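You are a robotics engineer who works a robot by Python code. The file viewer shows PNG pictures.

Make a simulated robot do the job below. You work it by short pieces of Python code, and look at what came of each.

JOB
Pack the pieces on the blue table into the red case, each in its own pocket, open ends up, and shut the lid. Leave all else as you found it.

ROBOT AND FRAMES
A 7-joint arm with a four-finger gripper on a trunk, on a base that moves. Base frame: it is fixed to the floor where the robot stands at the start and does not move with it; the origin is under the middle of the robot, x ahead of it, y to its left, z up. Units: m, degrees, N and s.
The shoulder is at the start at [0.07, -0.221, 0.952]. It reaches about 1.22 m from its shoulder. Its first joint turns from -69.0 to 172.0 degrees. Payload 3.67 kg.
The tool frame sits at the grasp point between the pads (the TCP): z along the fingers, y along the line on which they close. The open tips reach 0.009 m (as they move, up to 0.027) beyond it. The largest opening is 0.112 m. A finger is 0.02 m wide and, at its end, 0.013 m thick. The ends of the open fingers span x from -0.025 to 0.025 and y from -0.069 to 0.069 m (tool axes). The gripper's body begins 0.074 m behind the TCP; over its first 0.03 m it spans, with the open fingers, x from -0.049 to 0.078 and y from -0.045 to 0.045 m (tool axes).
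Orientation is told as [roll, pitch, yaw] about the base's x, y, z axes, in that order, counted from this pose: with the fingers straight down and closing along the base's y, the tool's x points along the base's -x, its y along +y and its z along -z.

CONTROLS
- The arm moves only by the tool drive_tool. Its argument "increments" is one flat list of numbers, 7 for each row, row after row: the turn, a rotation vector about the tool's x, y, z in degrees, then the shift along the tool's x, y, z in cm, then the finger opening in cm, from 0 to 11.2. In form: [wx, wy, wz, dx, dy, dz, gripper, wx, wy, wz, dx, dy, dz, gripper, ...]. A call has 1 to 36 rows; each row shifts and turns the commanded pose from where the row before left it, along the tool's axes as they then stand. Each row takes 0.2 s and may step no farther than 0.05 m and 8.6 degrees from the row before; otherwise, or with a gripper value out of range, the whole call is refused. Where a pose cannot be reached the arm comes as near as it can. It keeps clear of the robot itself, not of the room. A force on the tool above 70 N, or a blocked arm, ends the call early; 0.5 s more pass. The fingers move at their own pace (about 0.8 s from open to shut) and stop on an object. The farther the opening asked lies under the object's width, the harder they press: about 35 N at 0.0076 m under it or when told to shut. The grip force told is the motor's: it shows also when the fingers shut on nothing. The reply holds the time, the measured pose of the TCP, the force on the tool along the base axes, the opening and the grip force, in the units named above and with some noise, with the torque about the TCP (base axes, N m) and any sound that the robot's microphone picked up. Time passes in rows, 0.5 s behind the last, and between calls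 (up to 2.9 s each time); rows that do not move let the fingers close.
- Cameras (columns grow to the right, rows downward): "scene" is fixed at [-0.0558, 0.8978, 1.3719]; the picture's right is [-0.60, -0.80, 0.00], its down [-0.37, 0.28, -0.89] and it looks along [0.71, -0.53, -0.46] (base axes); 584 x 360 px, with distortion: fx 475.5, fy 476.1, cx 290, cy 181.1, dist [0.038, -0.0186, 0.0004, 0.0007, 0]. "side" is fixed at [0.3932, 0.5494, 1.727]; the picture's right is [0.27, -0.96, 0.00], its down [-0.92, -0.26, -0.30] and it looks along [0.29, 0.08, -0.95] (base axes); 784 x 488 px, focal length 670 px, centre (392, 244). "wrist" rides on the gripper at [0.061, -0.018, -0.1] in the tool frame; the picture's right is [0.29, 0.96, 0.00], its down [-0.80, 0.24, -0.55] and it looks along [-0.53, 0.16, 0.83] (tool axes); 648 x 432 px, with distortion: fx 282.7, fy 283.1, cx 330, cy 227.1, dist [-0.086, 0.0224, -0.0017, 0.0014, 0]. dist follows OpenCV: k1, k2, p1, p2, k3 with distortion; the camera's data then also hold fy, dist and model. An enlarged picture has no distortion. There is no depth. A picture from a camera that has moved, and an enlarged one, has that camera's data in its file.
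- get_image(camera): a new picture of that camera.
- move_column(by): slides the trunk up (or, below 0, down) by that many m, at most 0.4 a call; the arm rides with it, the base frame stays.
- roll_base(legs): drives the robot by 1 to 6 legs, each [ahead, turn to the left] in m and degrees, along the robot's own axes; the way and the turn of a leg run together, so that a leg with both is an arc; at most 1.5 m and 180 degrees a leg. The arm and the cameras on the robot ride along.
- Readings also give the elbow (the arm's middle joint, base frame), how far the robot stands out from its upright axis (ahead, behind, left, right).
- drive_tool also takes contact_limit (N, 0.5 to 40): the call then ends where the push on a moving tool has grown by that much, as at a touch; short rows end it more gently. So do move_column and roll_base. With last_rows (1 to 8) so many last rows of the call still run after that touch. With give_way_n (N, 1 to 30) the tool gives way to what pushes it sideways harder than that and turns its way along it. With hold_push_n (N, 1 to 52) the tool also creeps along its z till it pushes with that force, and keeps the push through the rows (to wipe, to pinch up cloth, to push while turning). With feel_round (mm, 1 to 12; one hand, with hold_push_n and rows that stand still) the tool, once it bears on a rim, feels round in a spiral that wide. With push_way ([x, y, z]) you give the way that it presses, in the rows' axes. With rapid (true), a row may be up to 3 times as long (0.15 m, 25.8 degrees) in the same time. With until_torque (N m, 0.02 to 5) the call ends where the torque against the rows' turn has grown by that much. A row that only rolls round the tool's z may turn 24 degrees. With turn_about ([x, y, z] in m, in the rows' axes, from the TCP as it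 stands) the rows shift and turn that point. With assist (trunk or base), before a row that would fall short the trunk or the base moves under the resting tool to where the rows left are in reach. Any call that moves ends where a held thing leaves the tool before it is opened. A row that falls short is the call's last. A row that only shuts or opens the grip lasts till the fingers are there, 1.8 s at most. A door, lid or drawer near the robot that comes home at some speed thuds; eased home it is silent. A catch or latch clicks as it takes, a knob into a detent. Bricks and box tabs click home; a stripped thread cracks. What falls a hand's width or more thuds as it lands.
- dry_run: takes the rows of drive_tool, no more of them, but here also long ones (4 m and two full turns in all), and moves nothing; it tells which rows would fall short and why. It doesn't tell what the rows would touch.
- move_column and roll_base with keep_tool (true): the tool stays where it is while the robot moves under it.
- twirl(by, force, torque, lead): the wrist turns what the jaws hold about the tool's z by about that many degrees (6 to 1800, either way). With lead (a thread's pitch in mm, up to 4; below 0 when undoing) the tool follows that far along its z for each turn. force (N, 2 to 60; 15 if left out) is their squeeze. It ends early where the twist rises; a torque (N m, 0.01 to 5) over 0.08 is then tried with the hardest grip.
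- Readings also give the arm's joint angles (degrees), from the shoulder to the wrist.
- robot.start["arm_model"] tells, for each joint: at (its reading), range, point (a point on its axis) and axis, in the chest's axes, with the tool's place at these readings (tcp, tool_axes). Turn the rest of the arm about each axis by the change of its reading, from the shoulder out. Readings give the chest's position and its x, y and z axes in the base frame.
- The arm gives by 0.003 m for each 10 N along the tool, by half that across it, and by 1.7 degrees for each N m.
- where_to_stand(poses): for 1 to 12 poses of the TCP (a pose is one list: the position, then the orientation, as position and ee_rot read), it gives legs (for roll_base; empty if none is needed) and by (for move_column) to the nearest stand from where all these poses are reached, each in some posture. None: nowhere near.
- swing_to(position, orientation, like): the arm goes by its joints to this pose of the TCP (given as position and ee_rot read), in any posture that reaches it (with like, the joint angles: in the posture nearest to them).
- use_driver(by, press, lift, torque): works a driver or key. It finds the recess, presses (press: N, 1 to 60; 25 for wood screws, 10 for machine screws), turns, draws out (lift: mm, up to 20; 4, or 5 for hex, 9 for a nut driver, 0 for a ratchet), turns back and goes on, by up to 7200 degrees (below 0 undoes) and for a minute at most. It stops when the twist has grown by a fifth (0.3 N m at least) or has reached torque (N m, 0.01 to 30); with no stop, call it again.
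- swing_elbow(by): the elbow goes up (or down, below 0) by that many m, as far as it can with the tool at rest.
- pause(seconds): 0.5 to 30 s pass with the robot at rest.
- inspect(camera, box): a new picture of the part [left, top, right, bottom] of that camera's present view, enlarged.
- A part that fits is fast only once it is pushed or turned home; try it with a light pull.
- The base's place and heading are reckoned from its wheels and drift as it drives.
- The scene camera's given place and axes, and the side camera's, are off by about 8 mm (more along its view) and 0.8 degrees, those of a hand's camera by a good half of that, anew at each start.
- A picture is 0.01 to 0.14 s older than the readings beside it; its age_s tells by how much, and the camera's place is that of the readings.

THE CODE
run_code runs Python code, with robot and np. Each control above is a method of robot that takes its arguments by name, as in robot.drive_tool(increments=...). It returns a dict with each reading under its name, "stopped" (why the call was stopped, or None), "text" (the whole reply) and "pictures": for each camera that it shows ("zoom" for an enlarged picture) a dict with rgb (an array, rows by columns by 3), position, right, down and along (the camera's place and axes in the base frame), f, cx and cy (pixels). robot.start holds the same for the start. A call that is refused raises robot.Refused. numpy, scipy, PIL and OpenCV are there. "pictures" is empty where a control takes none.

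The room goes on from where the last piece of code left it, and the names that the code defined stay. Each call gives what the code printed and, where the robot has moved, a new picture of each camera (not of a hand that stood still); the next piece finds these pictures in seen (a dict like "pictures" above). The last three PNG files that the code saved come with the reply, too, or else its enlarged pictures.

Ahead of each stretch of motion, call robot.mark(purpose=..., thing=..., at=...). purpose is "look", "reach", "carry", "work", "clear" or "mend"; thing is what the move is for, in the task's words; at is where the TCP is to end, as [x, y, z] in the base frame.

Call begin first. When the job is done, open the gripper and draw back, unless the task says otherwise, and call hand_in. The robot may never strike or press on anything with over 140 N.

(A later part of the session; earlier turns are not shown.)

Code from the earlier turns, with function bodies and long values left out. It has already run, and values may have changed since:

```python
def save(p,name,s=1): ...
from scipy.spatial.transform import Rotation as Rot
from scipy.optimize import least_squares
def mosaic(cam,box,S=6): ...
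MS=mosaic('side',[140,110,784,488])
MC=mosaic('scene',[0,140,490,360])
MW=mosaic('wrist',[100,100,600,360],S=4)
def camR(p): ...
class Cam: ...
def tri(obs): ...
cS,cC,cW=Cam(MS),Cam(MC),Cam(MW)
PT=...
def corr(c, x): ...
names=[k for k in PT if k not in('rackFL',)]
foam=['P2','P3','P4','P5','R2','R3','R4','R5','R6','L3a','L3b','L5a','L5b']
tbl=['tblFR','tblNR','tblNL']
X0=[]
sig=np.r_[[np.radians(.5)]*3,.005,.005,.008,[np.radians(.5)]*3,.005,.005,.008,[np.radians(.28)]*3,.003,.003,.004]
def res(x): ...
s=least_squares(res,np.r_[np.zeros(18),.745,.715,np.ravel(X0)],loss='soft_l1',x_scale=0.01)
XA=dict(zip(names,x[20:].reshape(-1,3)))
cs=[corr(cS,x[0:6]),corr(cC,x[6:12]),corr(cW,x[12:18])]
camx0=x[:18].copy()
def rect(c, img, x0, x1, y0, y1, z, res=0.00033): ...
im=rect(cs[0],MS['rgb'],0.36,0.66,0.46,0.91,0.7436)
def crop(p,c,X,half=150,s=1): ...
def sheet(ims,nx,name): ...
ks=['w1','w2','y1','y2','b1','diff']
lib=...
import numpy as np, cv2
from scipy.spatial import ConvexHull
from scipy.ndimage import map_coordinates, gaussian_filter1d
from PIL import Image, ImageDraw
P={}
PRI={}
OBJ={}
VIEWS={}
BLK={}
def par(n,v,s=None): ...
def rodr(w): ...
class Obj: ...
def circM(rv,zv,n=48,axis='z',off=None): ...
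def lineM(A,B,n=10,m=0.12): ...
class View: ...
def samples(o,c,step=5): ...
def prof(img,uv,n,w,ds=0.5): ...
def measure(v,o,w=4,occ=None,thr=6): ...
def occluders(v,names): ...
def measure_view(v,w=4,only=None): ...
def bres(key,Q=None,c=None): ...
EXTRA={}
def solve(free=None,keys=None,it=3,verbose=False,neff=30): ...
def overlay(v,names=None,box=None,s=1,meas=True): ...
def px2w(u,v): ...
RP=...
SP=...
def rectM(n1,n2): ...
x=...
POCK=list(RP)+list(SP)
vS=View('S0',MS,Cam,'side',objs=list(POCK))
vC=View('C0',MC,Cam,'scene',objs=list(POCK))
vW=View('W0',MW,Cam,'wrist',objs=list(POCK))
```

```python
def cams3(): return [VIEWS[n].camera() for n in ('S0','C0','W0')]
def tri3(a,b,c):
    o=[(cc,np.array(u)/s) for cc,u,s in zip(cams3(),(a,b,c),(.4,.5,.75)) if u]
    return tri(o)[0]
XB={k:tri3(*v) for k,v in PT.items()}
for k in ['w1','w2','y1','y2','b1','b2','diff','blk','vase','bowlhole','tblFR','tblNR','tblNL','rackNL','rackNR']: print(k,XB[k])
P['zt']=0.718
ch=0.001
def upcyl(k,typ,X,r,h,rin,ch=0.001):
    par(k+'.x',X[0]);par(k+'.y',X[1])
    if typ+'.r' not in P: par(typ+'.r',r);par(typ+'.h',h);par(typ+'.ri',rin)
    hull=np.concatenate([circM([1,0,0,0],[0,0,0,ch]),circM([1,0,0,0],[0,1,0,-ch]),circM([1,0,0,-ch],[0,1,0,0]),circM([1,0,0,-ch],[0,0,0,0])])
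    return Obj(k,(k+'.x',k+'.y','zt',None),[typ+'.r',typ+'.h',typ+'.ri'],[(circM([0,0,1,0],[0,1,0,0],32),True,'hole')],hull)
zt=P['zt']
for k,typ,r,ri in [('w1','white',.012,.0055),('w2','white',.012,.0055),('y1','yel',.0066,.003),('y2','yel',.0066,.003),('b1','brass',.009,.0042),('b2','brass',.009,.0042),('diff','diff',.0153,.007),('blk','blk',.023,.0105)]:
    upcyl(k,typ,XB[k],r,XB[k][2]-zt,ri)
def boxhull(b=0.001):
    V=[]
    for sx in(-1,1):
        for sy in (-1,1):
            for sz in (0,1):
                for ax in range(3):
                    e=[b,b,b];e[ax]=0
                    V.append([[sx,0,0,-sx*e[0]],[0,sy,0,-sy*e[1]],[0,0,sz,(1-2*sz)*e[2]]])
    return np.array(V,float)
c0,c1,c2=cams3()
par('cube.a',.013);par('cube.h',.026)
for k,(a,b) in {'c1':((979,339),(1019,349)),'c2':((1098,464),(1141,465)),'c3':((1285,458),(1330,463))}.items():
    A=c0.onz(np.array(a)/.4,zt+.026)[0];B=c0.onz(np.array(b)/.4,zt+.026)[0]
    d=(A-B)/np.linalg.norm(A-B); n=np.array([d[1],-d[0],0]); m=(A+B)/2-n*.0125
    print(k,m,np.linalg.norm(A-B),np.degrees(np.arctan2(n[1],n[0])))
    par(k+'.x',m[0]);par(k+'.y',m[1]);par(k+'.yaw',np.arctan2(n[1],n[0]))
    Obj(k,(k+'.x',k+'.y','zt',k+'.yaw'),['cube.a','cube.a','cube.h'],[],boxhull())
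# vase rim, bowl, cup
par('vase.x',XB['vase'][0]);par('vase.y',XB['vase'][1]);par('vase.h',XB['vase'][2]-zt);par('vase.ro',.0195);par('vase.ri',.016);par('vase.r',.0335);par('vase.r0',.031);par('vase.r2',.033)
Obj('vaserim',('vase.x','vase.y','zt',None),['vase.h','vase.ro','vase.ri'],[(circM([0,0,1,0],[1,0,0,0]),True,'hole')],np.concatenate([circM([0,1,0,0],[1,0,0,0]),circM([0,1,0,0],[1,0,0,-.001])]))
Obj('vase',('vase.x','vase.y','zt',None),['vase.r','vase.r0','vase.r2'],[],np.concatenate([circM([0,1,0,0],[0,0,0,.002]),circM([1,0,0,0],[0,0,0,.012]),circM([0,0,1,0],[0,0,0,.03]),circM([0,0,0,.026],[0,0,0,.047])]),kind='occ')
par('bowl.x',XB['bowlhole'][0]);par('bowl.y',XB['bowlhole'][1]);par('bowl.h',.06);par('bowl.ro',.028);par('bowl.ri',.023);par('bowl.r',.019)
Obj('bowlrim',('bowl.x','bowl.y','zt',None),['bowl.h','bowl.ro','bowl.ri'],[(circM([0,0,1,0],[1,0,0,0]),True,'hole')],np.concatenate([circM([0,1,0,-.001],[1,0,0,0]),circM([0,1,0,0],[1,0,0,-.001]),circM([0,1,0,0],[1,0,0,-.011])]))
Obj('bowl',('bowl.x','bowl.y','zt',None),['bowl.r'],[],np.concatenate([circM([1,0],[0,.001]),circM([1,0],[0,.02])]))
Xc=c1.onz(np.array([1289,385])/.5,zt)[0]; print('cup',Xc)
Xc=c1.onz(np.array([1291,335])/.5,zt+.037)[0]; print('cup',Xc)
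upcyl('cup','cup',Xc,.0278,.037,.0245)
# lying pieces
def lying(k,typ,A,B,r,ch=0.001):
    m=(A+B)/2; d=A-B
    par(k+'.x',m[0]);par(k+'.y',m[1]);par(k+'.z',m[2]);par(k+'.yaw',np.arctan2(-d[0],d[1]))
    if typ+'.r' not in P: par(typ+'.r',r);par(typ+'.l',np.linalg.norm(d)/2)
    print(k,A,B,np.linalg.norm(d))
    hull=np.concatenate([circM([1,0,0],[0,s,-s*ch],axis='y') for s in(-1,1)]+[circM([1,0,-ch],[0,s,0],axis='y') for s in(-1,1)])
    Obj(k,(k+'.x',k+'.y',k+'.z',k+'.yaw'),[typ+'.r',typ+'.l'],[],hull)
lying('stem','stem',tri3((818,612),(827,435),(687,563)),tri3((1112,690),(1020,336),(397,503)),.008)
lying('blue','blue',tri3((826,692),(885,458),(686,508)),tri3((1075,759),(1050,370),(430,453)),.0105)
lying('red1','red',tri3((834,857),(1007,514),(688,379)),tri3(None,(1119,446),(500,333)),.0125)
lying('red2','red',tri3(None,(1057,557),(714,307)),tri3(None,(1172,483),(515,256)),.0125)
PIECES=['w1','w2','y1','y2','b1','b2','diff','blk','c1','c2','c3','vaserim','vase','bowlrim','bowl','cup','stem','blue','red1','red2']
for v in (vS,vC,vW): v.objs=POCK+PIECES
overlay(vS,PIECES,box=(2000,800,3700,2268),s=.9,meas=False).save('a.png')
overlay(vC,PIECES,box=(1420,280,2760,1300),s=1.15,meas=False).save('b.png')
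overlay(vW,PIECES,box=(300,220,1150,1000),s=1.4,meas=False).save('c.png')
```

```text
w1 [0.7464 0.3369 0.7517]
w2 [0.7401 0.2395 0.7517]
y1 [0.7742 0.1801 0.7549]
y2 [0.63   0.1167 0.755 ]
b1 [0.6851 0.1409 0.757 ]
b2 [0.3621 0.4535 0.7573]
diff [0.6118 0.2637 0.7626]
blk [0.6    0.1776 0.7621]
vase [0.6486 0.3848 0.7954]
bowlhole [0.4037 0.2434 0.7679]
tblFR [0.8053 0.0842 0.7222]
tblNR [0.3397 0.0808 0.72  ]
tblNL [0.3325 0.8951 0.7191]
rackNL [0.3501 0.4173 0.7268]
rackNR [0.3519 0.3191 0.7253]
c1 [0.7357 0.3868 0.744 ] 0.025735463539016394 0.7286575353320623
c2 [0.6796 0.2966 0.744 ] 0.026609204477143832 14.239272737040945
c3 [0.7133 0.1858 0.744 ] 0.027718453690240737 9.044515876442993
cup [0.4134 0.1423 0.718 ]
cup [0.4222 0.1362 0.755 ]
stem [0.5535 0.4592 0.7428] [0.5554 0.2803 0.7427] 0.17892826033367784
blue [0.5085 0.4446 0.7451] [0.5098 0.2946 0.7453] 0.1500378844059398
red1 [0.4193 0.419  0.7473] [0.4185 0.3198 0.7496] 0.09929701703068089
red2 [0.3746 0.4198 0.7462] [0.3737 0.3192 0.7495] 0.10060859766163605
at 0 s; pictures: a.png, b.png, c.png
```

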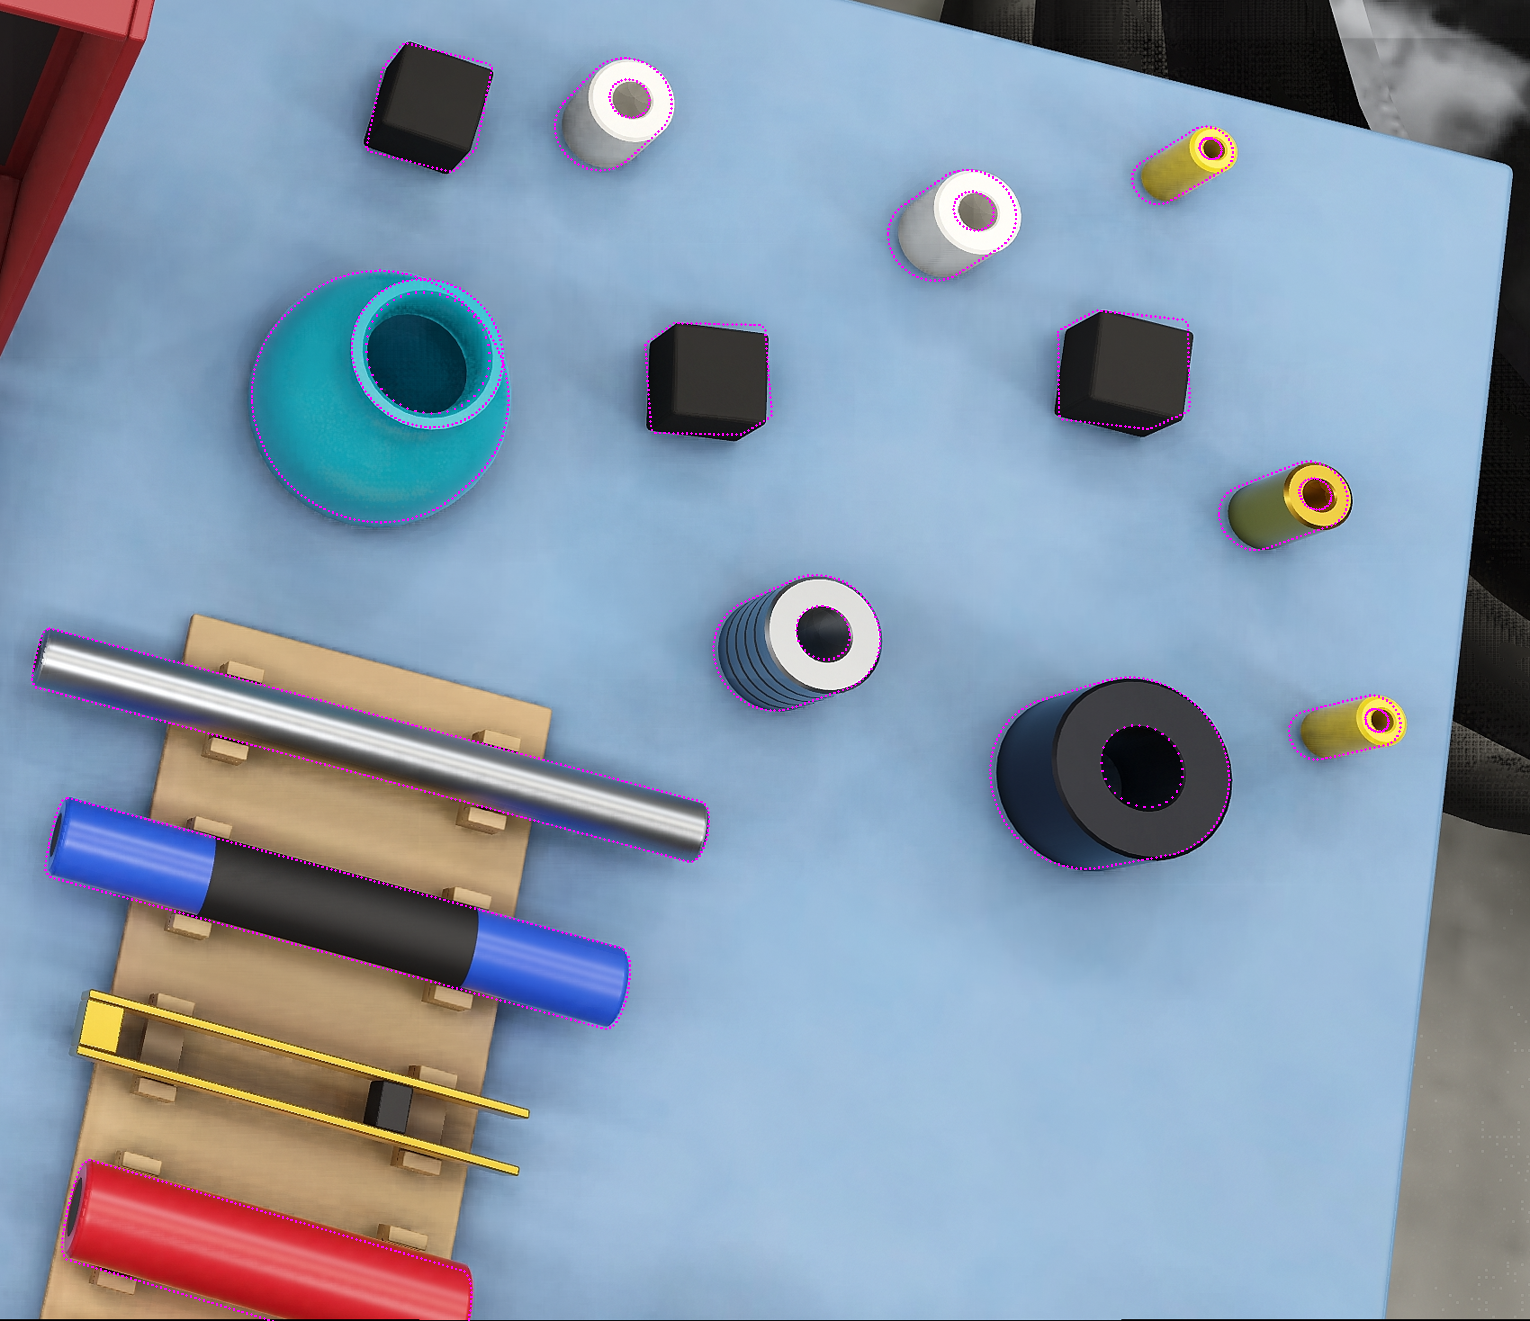

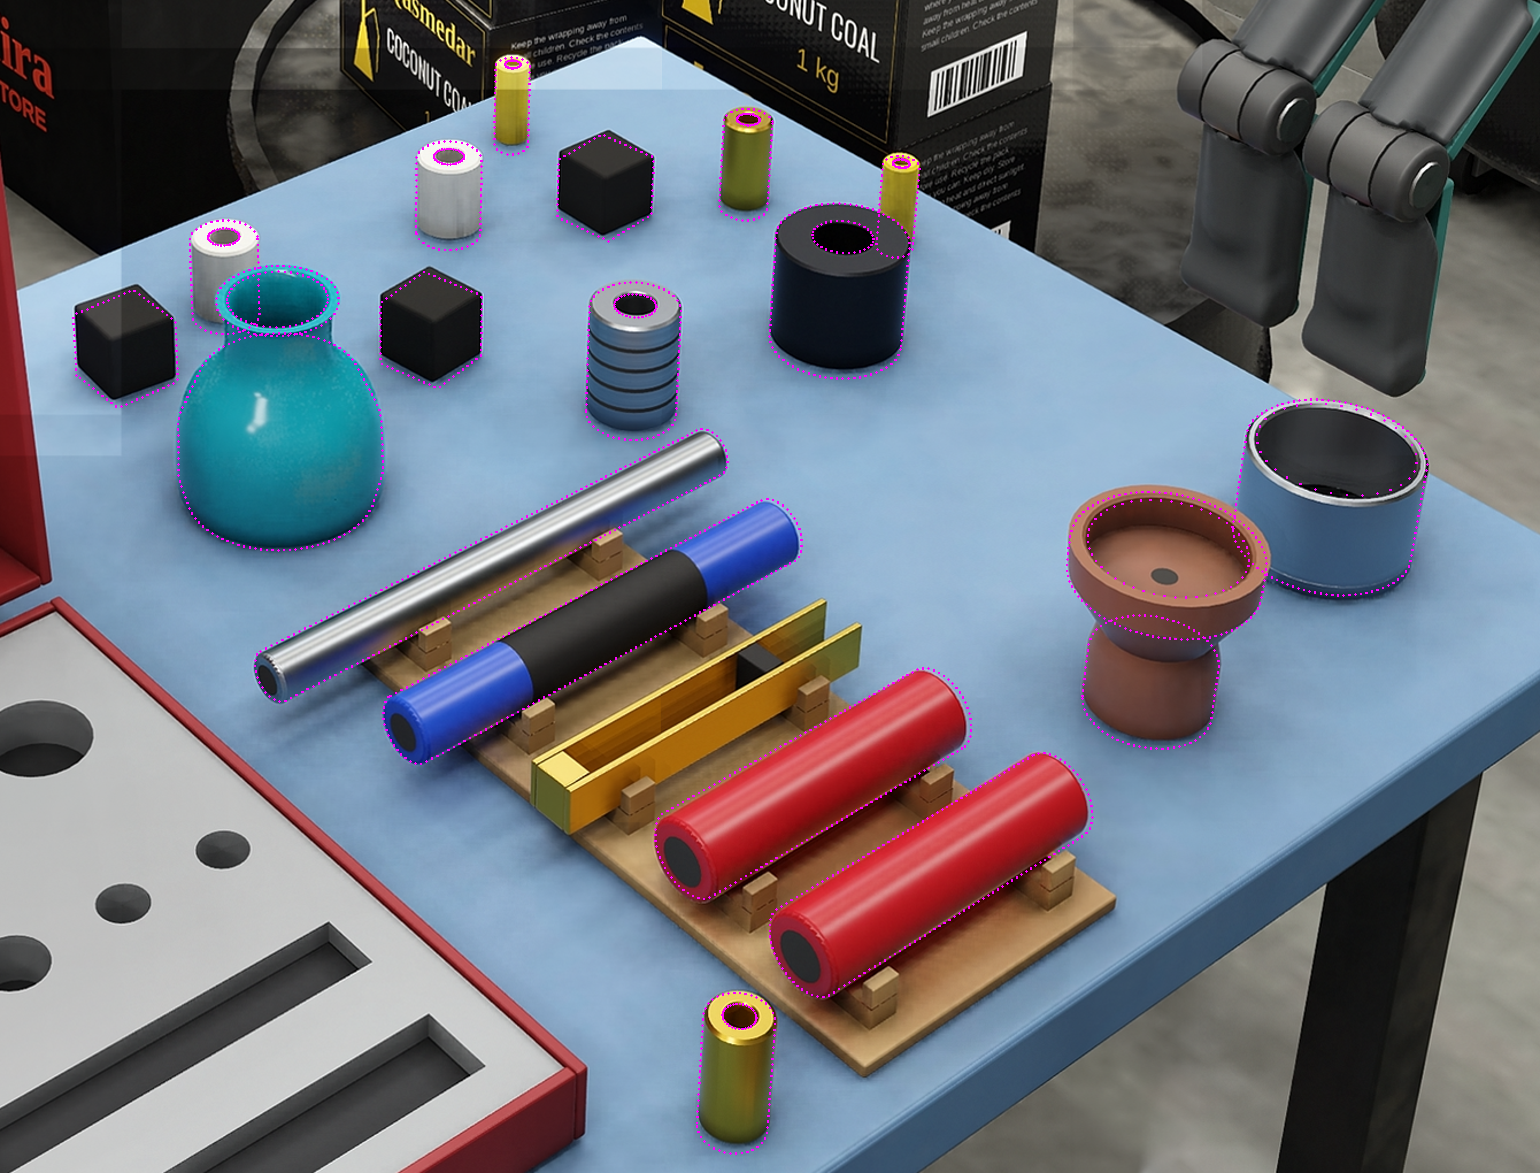

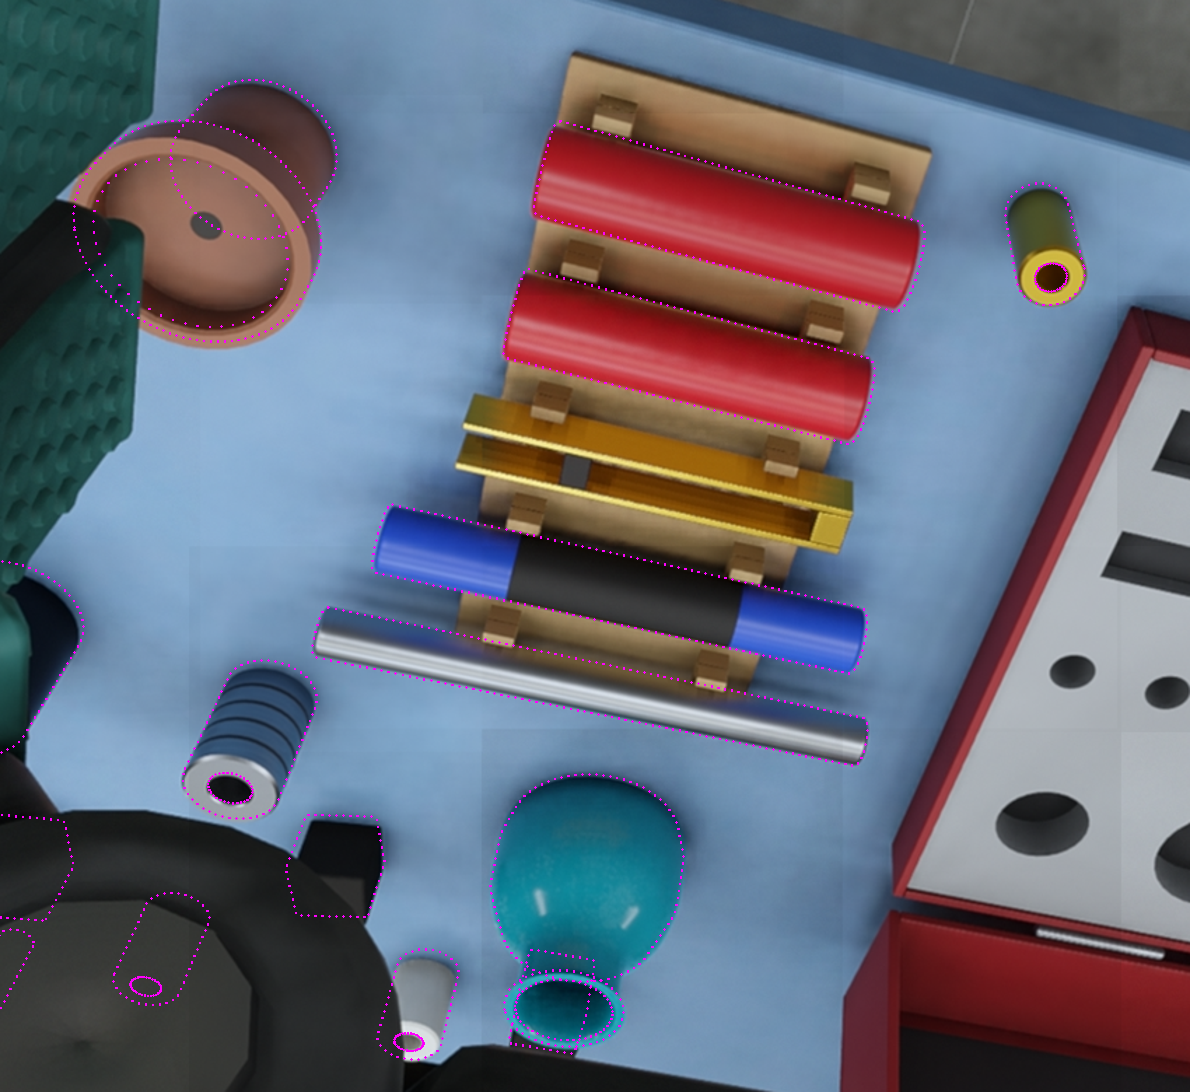

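```python
def gripmask(img,dil=9):
    im=cv2.GaussianBlur(np.asarray(img),(0,0),1.5).astype(int); r,g,b=im[...,0],im[...,1],im[...,2]
    green=(g>r+12)&(g>b-3)&(g<150)&(r<0.8*g)
    dark=(im.max(2)-im.min(2)<14)&(im.max(2)<58)
    m=(green|dark).astype(np.uint8)
    m=cv2.morphologyEx(m,cv2.MORPH_CLOSE,np.ones((5,5),np.uint8))
    n,lab=cv2.connectedComponents(m); keep=np.zeros_like(m)
    for i in range(1,n):
        a=lab==i
        if (a&green).sum()>1500: keep|=a.astype(np.uint8)
    return 1-cv2.dilate(keep,np.ones((dil*2+1,)*2,np.uint8))
m=np.zeros(MW['rgb'].shape[:2],np.uint8)
cv2.fillPoly(m,[(np.array([(325,20),(310,270),(310,400),(250,470),(250,585),(385,610),(448,680),(455,720),(980,720),(935,545),(990,455),(1020,410),(1085,305),(1085,20)])/.75).astype(np.int32)],1)
vW.mask=m
for k in ('P1','S3','L2','L4'): pass
P['zt']=0.7212
for t in ('white','yel','brass','diff','blk','cup','vase','bowl'): P[t+'.h']-=0.0032
P['bowl.h']+=0.003
for k,a in (('c1',0),('c2',8),('c3',2)): P[k+'.yaw']=np.radians(a)
P['cube.a']=.0129
A=tri3((838,761),(941,472),(680,459));B=tri3((1034,814),(1068,401),(470,413));B2=tri3((1029,840),(1084,411),(473,391));A2=tri3((835,787),(958,486),(682,438))
print(A,A2,B,B2)
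m_=(A+A2+B+B2)/4
par('tongs.x',m_[0]);par('tongs.y',m_[1]);par('tongs.z',m_[2]-.016);par('tongs.yaw',0.005);par('tongs.a',.0085);par('tongs.b',.058);par('tongs.h',.016)
Obj('tongs',('tongs.x','tongs.y','tongs.z','tongs.yaw'),['tongs.a','tongs.b','tongs.h'],[],boxhull(0.0003))
PIECES.append('tongs')
for v in (vS,vC,vW): v.objs=POCK+PIECES
for w in (9,7,5,4,3,3):
    for v in (vS,vC,vW): measure_view(v,w)
    ix,C=solve()
def show(pref):
    for k in pref: print(k,{n.split('.')[-1]:round(float(np.degrees(P[n]) if 'yaw' in n else P[n]*1000),2) for n in P if n.startswith(k+'.') or n==k},[(v,len(bres((v,k))),round(float(np.median(np.abs(bres((v,k))))),2)) for v in VIEWS if (v,k) in BLK][-4:])
show(['zt','zf','cyaw','white','yel','brass','cube','red']+PIECES)
def showcam():
    for cn in ['side','scene','wrist']: print(cn,np.degrees([P[f'{cn}.{i}'] for i in range(3)]),np.array([P[f'{cn}.{i}']*1000 for i in range(3,6)]))
showcam()
overlay(vS,PIECES,box=(2000,800,3700,2268),s=.9,meas=False).save('a.png')
overlay(vC,PIECES,box=(1420,280,2760,1300),s=1.15,meas=False).save('b.png')
overlay(vW,PIECES,box=(300,220,1150,1000),s=1.4,meas=False).save('c.png')
```

```text
[0.4709 0.4293 0.7503] [0.4569 0.427  0.748 ] [0.4731 0.3126 0.7491] [0.4582 0.3123 0.7494]
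zt {'zt': 720.31} []
zf {'zf': 744.32} []
cyaw {'cyaw': 0.45} []
white {'r': 12.0, 'h': 29.68, 'ri': 5.32} []
yel {'r': 6.54, 'h': 33.72, 'ri': 2.88} []
brass {'r': 9.1, 'h': 35.82, 'ri': 4.46} []
cube {'a': 12.88, 'h': 26.0} []
red {'r': 12.44, 'l': 49.84} []
w1 {'x': 746.74, 'y': 336.63} [('S0', 105, 0.21), ('C0', 69, 0.21), ('W0', 15, 0.13)]
w2 {'x': 740.81, 'y': 238.51} [('S0', 110, 0.26), ('C0', 81, 0.32)]
y1 {'x': 774.66, 'y': 179.58} [('S0', 90, 0.26), ('C0', 72, 0.3)]
y2 {'x': 630.39, 'y': 115.55} [('S0', 93, 0.27), ('C0', 60, 0.32)]
b1 {'x': 685.15, 'y': 140.16} [('S0', 106, 0.26), ('C0', 80, 0.19)]
b2 {'x': 361.08, 'y': 453.97} [('C0', 101, 0.3), ('W0', 78, 0.18)]
diff {'x': 611.31, 'y': 263.92, 'r': 15.38, 'h': 41.84, 'ri': 7.16} [('S0', 136, 0.59), ('C0', 106, 0.38), ('W0', 86, 0.23)]
blk {'x': 599.72, 'y': 177.15, 'r': 23.42, 'h': 39.95, 'ri': 10.99} [('S0', 183, 0.12), ('C0', 122, 0.17), ('W0', 19, 0.07)]
c1 {'x': 734.66, 'y': 388.27, 'yaw': -4.83} [('S0', 91, 0.1), ('C0', 62, 0.13)]
c2 {'x': 677.94, 'y': 298.12, 'yaw': 8.01} [('S0', 95, 0.22), ('C0', 61, 0.17), ('W0', 26, 0.21)]
c3 {'x': 711.26, 'y': 187.22, 'yaw': 0.84} [('S0', 99, 0.13), ('C0', 57, 0.19)]
vaserim {} [('S0', 154, 0.29), ('C0', 103, 0.34), ('W0', 71, 0.38)]
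vase {'x': 648.63, 'y': 385.29, 'h': 74.18, 'ro': 19.8, 'ri': 16.86, 'r': 33.5, 'r0': 31.0, 'r2': 33.0} []
bowlrim {} [('C0', 120, 0.84), ('W0', 63, 0.53)]
bowl {'x': 402.69, 'y': 243.38, 'h': 58.83, 'ro': 28.86, 'ri': 23.29, 'r': 19.32} [('C0', 55, 0.25), ('W0', 35, 0.14)]
cup {'x': 420.44, 'y': 136.48, 'r': 28.0, 'h': 32.83, 'ri': 24.62} [('C0', 124, 0.3)]
stem {'x': 554.65, 'y': 370.14, 'z': 740.18, 'yaw': 0.46, 'r': 7.86, 'l': 89.87} [('S0', 330, 0.38), ('C0', 182, 0.18), ('W0', 140, 0.06)]
blue {'x': 509.67, 'y': 369.77, 'z': 742.61, 'yaw': 0.49, 'r': 10.46, 'l': 74.83} [('S0', 290, 0.32), ('C0', 171, 0.26), ('W0', 136, 0.24)]
red1 {'x': 419.68, 'y': 369.11, 'z': 744.51, 'yaw': 0.45} [('S0', 166, 0.32), ('C0', 141, 0.11), ('W0', 128, 0.25)]
red2 {'x': 374.7, 'y': 368.79, 'z': 744.59, 'yaw': 0.45} [('C0', 144, 0.26), ('W0', 124, 0.17)]
tongs {'x': 465.49, 'y': 369.89, 'z': 730.67, 'yaw': 0.51, 'a': 7.67, 'b': 57.95, 'h': 15.18} [('S0', 218, 0.09), ('C0', 136, 0.22), ('W0', 130, 0.42)]
side [ 0.0115  0.15   -0.0782] [-1.8713 -3.7716  8.0344]
scene [0.2451 0.8248 0.5796] [ 1.0696  3.8895 -7.7974]
wrist [0.1958 0.5078 0.1106] [-1.7163  0.4692 -2.433 ]
at 0 s; pictures: a.png, b.png, c.png
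```

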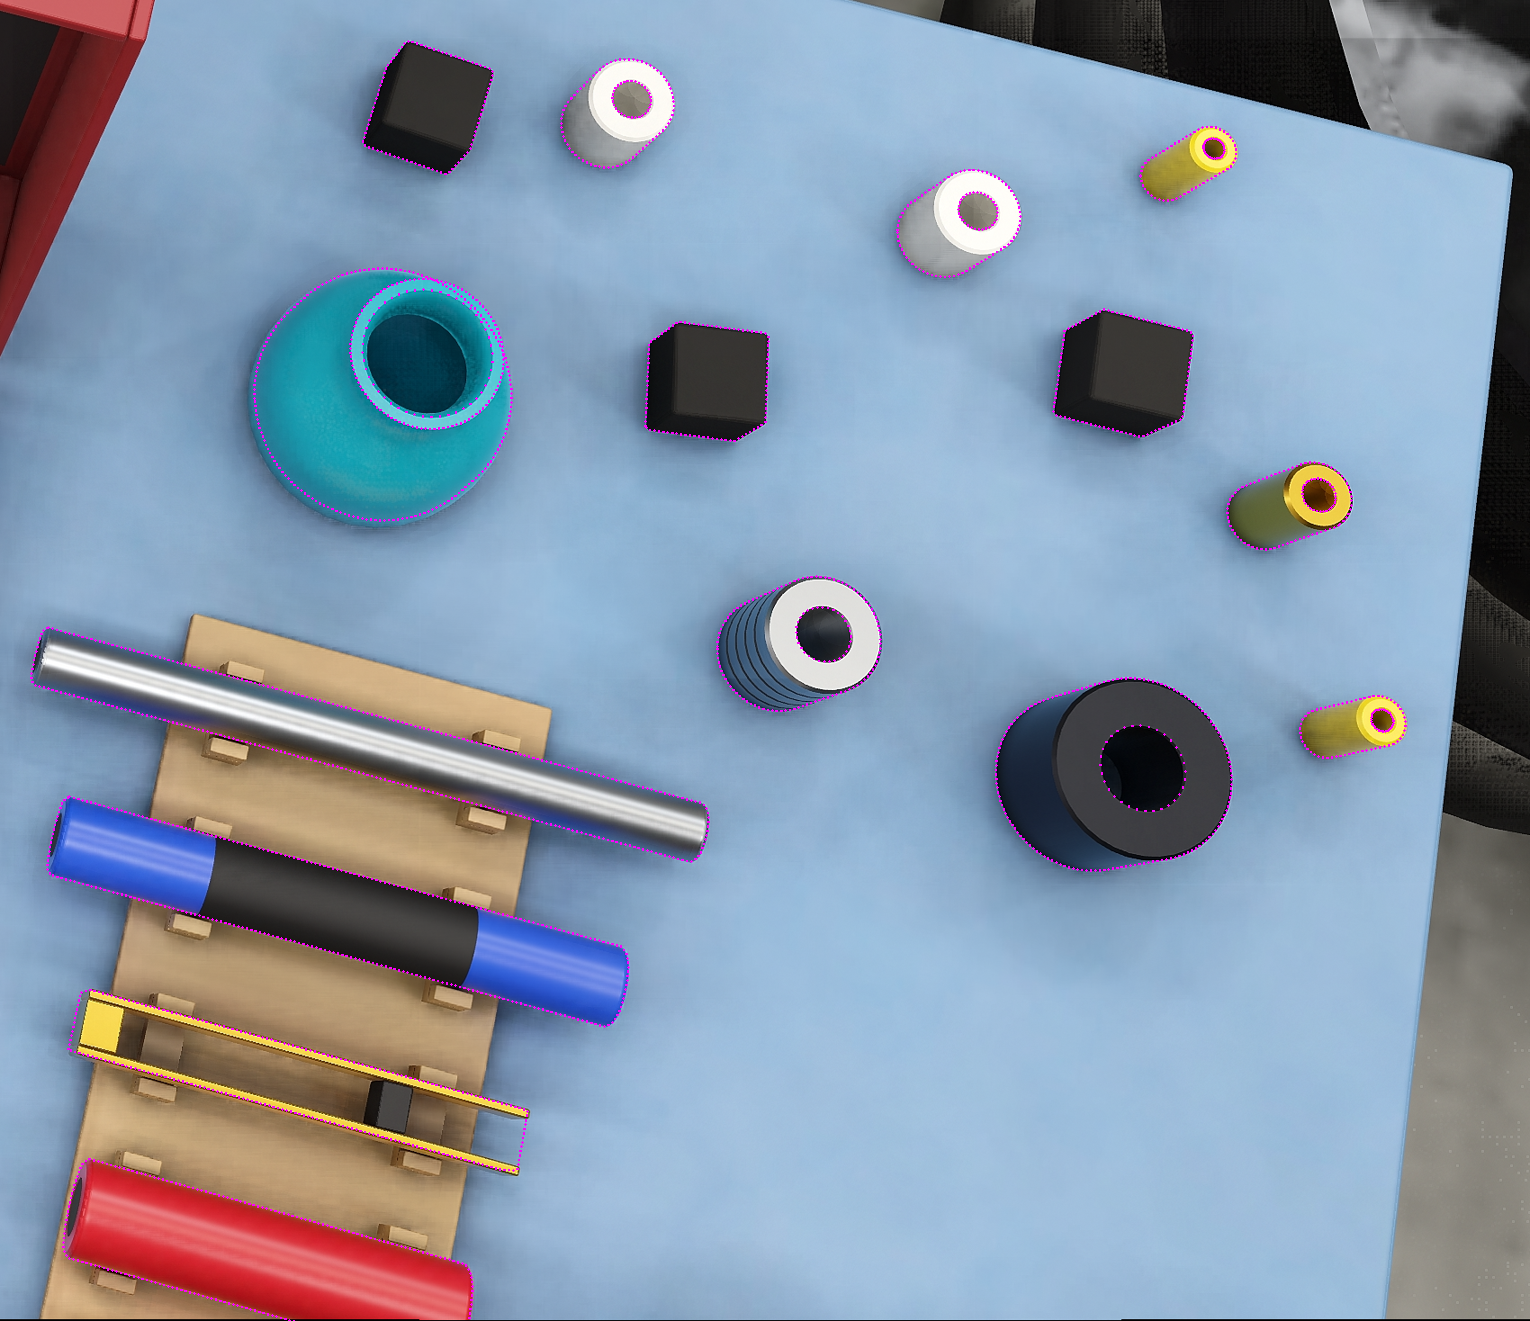

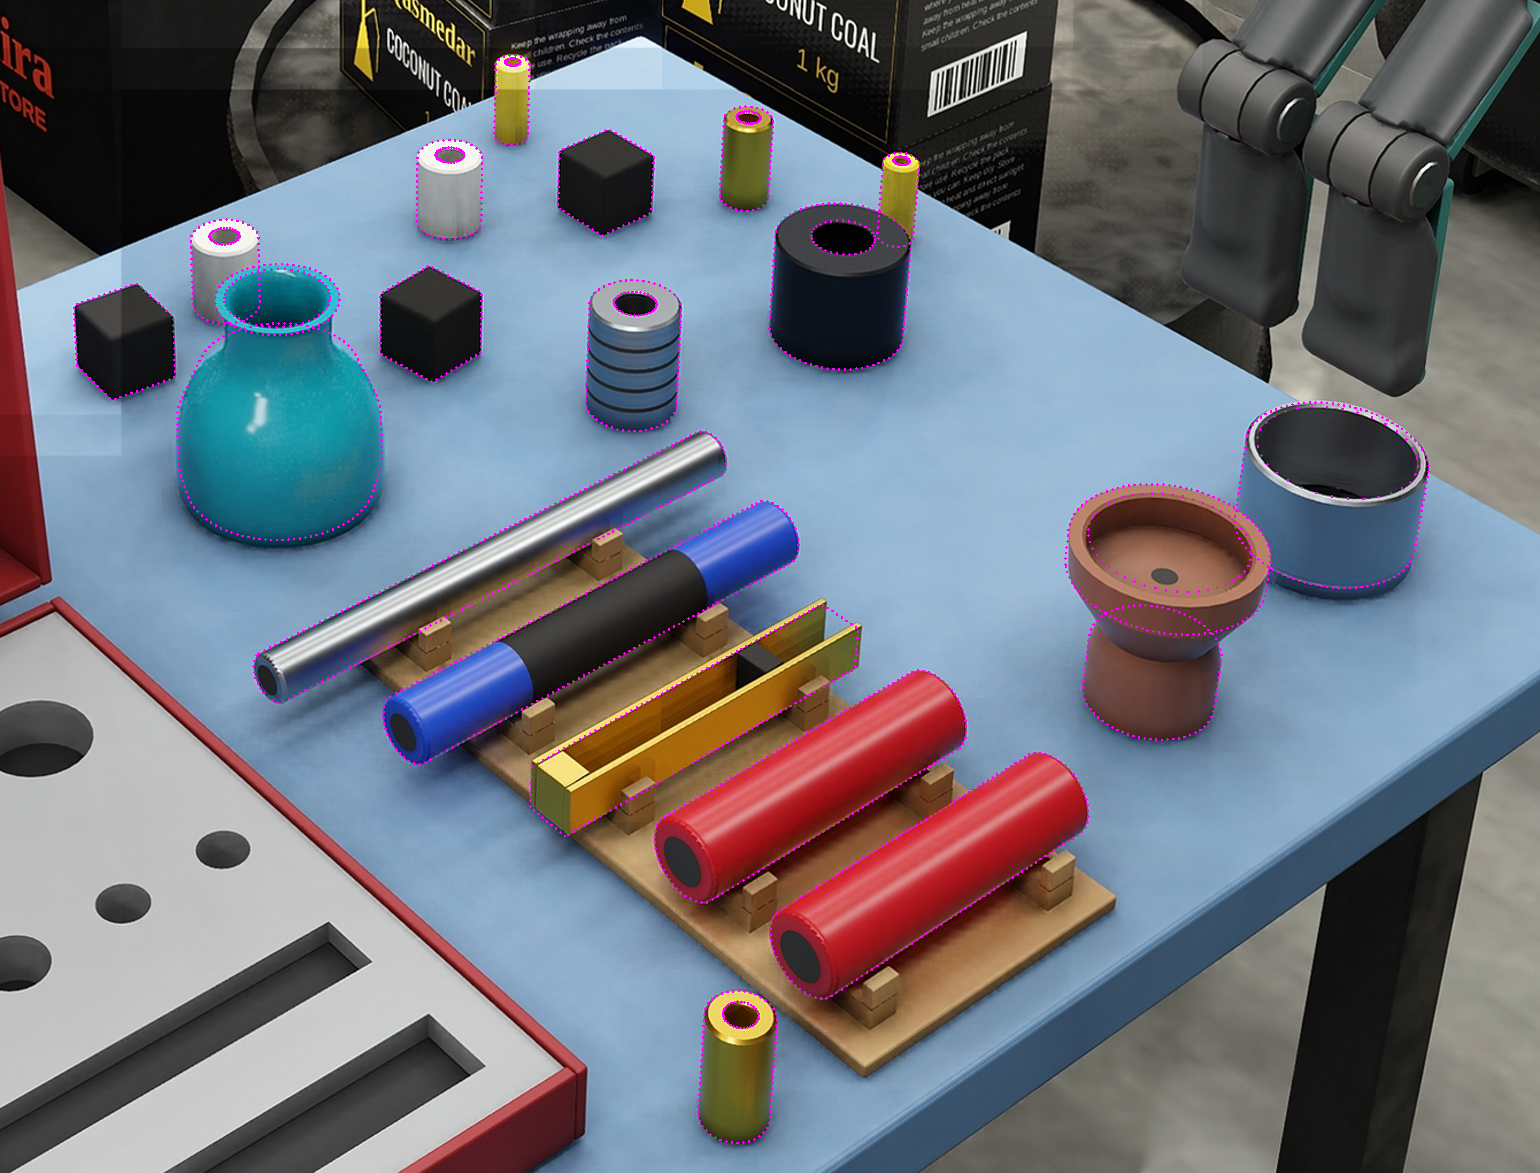

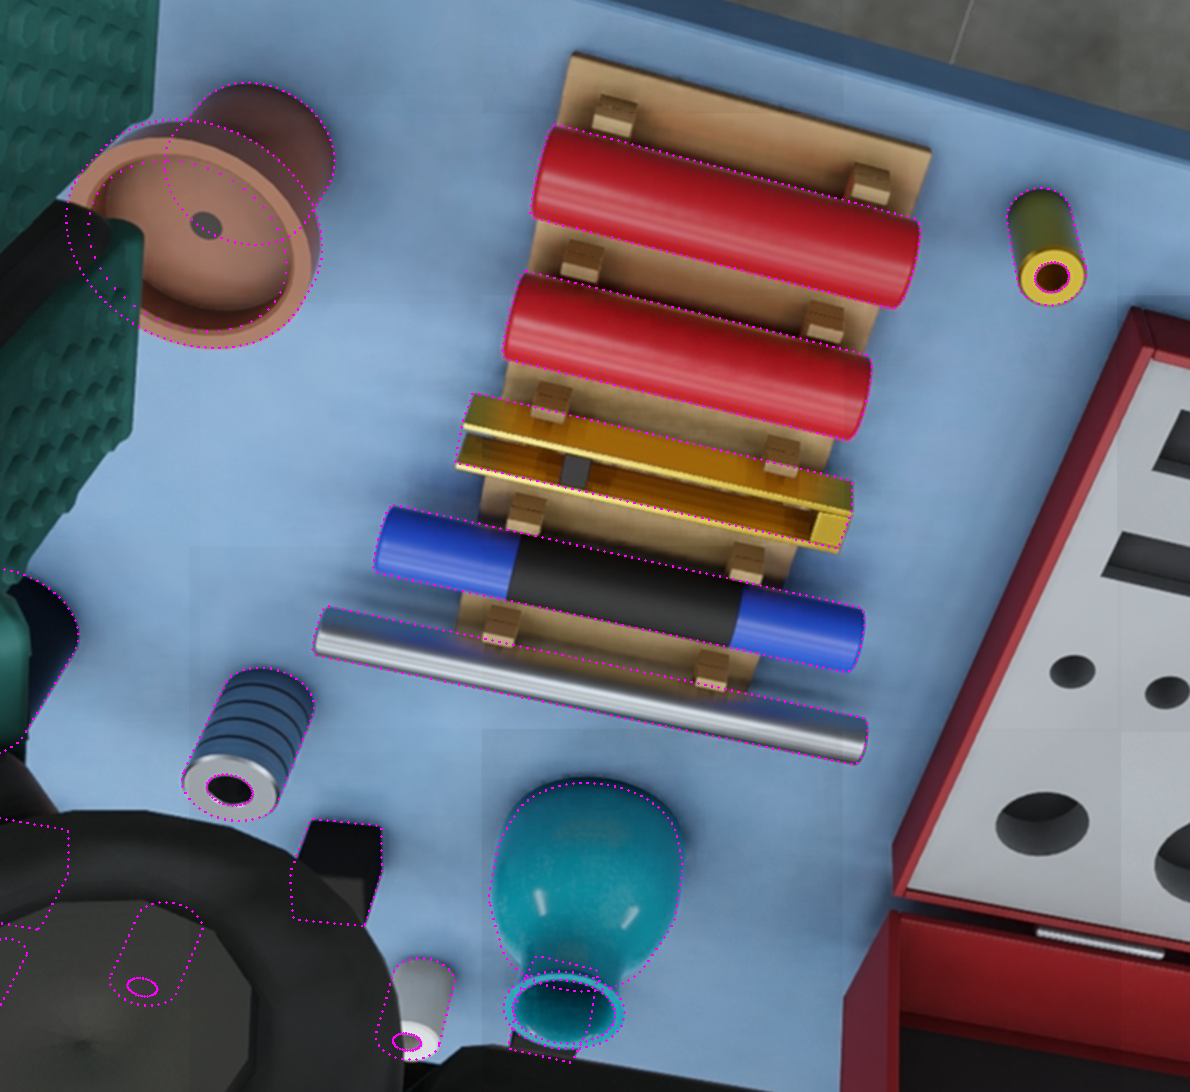

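```python
MG=mosaic('scene',[395,100,565,255])
vG=View('G0',MG,Cam,'scene',objs=[])
cg=vG.camera()
T0=np.array([0.2443,0.3665,1.0190]); R0=np.diag([-1.,1,-1])
def plane_img(c,img,O,A,B,ra,rb,res):
    a=np.arange(ra[0],ra[1],res); b=np.arange(rb[0],rb[1],res)
    BB,AA=np.meshgrid(b,a,indexing='ij')
    X=O+AA.reshape(-1,1)*A+BB.reshape(-1,1)*B
    uv=c.proj(X).reshape(*AA.shape,2).astype(np.float32)
    im=Image.fromarray(cv2.remap(np.asarray(img),uv[...,0],uv[...,1],cv2.INTER_CUBIC)); D=ImageDraw.Draw(im)
    for t in np.arange(np.ceil(ra[0]*100),ra[1]*100):
        u=(t/100-ra[0])/res; D.text((u+2,2),f'{t*10:.0f}',fill=(255,255,0))
        for s_ in np.arange(np.ceil(rb[0]*100),rb[1]*100):
            v=(s_/100-rb[0])/res; D.line([u-3,v,u+3,v],fill=(255,255,0));D.line([u,v-3,u,v+3],fill=(255,255,0))
    for s_ in np.arange(np.ceil(rb[0]*100),rb[1]*100): D.text((2,(s_/100-rb[0])/res+2),f'{s_*10:.0f}',fill=(255,255,0))
    return im
g=(255*(MG['rgb']/255.)**0.7).astype(np.uint8)
plane_img(cg,g,T0+R0@[0.025,0,0],R0[:,1],R0[:,2],(-.11,.11),(-.15,.03),0.00018).save('a.png')
Image.fromarray(g).resize((1400,int(1400*g.shape[0]/g.shape[1]))).save('b.png')
# pocket depths
for k in POCK:
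    o=OBJ[k]; best=[]
    v=vC if k in('P2','P3','P4','P5','R2','R3','R4','L3','L5') else vS
    c=v.camera(); M=o.curves[0][0]; X=o.world(M); ctr=X.mean(0); dv=(ctr-c.t)*[1,1,0]; dv/=np.linalg.norm(dv)
    sel=((X-ctr)@dv)>0.75*np.max((X-ctr)@dv)
    ds=np.arange(0.004,0.026,0.0002); I=[]
    for d in ds:
        uv=c.proj(X[sel]-[0,0,d]); I.append(map_coordinates(v.img.mean(2),[uv[:,1],uv[:,0]],order=1).mean()) if False else I.append(np.mean([v.img[int(round(b)),int(round(a))].mean() for a,b in uv if b<v.img.shape[0]-1]))
    gI=np.abs(gaussian_filter1d(np.array(I),2,order=1)); gI[np.array(I)>120]=0
    print(k,v.name,round(ds[gI.argmax()]*1000,1),round(gI.max(),1))
poses=[[0.775,0.18,0.77,0,0,0],[0.42,0.136,0.77,0,0,0],[0.566,0.838,0.80,0,0,0],[0.498,0.855,0.77,0,0,0],[0.406,0.779,0.77,0,0,90],[0.375,0.369,0.77,0,0,90]]
print(robot.where_to_stand(poses=poses))
```

```text
P1 S0 16.0 6.6
P2 C0 15.8 5.9
P3 C0 15.8 7.1
P4 C0 15.8 5.7
P5 C0 22.8 6.1
R1 S0 16.0 6.9
R2 C0 21.4 6.6
R3 C0 19.0 6.5
R4 C0 19.0 10.4
R5 S0 15.0 6.0
R6 S0 15.8 3.8
S1 S0 10.8 9.1
S2 S0 11.0 7.3
S3 S0 11.0 8.8
L1 S0 10.0 10.3
L2 S0 10.0 9.8
L3 C0 6.8 5.3
L4 S0 6.0 11.2
L5 C0 7.8 9.5
{'stopped': None, 'text': 'legs: [[0.0, -81.9], [-0.5303, 0.0], [0.0, 81.9]]\nby: 0.0', 'legs': [[0.0, -81.9], [-0.5303, 0.0], [0.0, 81.9]], 'by': 0.0, 'pictures': {}}
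at 0 s; pictures: scene, wrist, side, a.png, b.png
```

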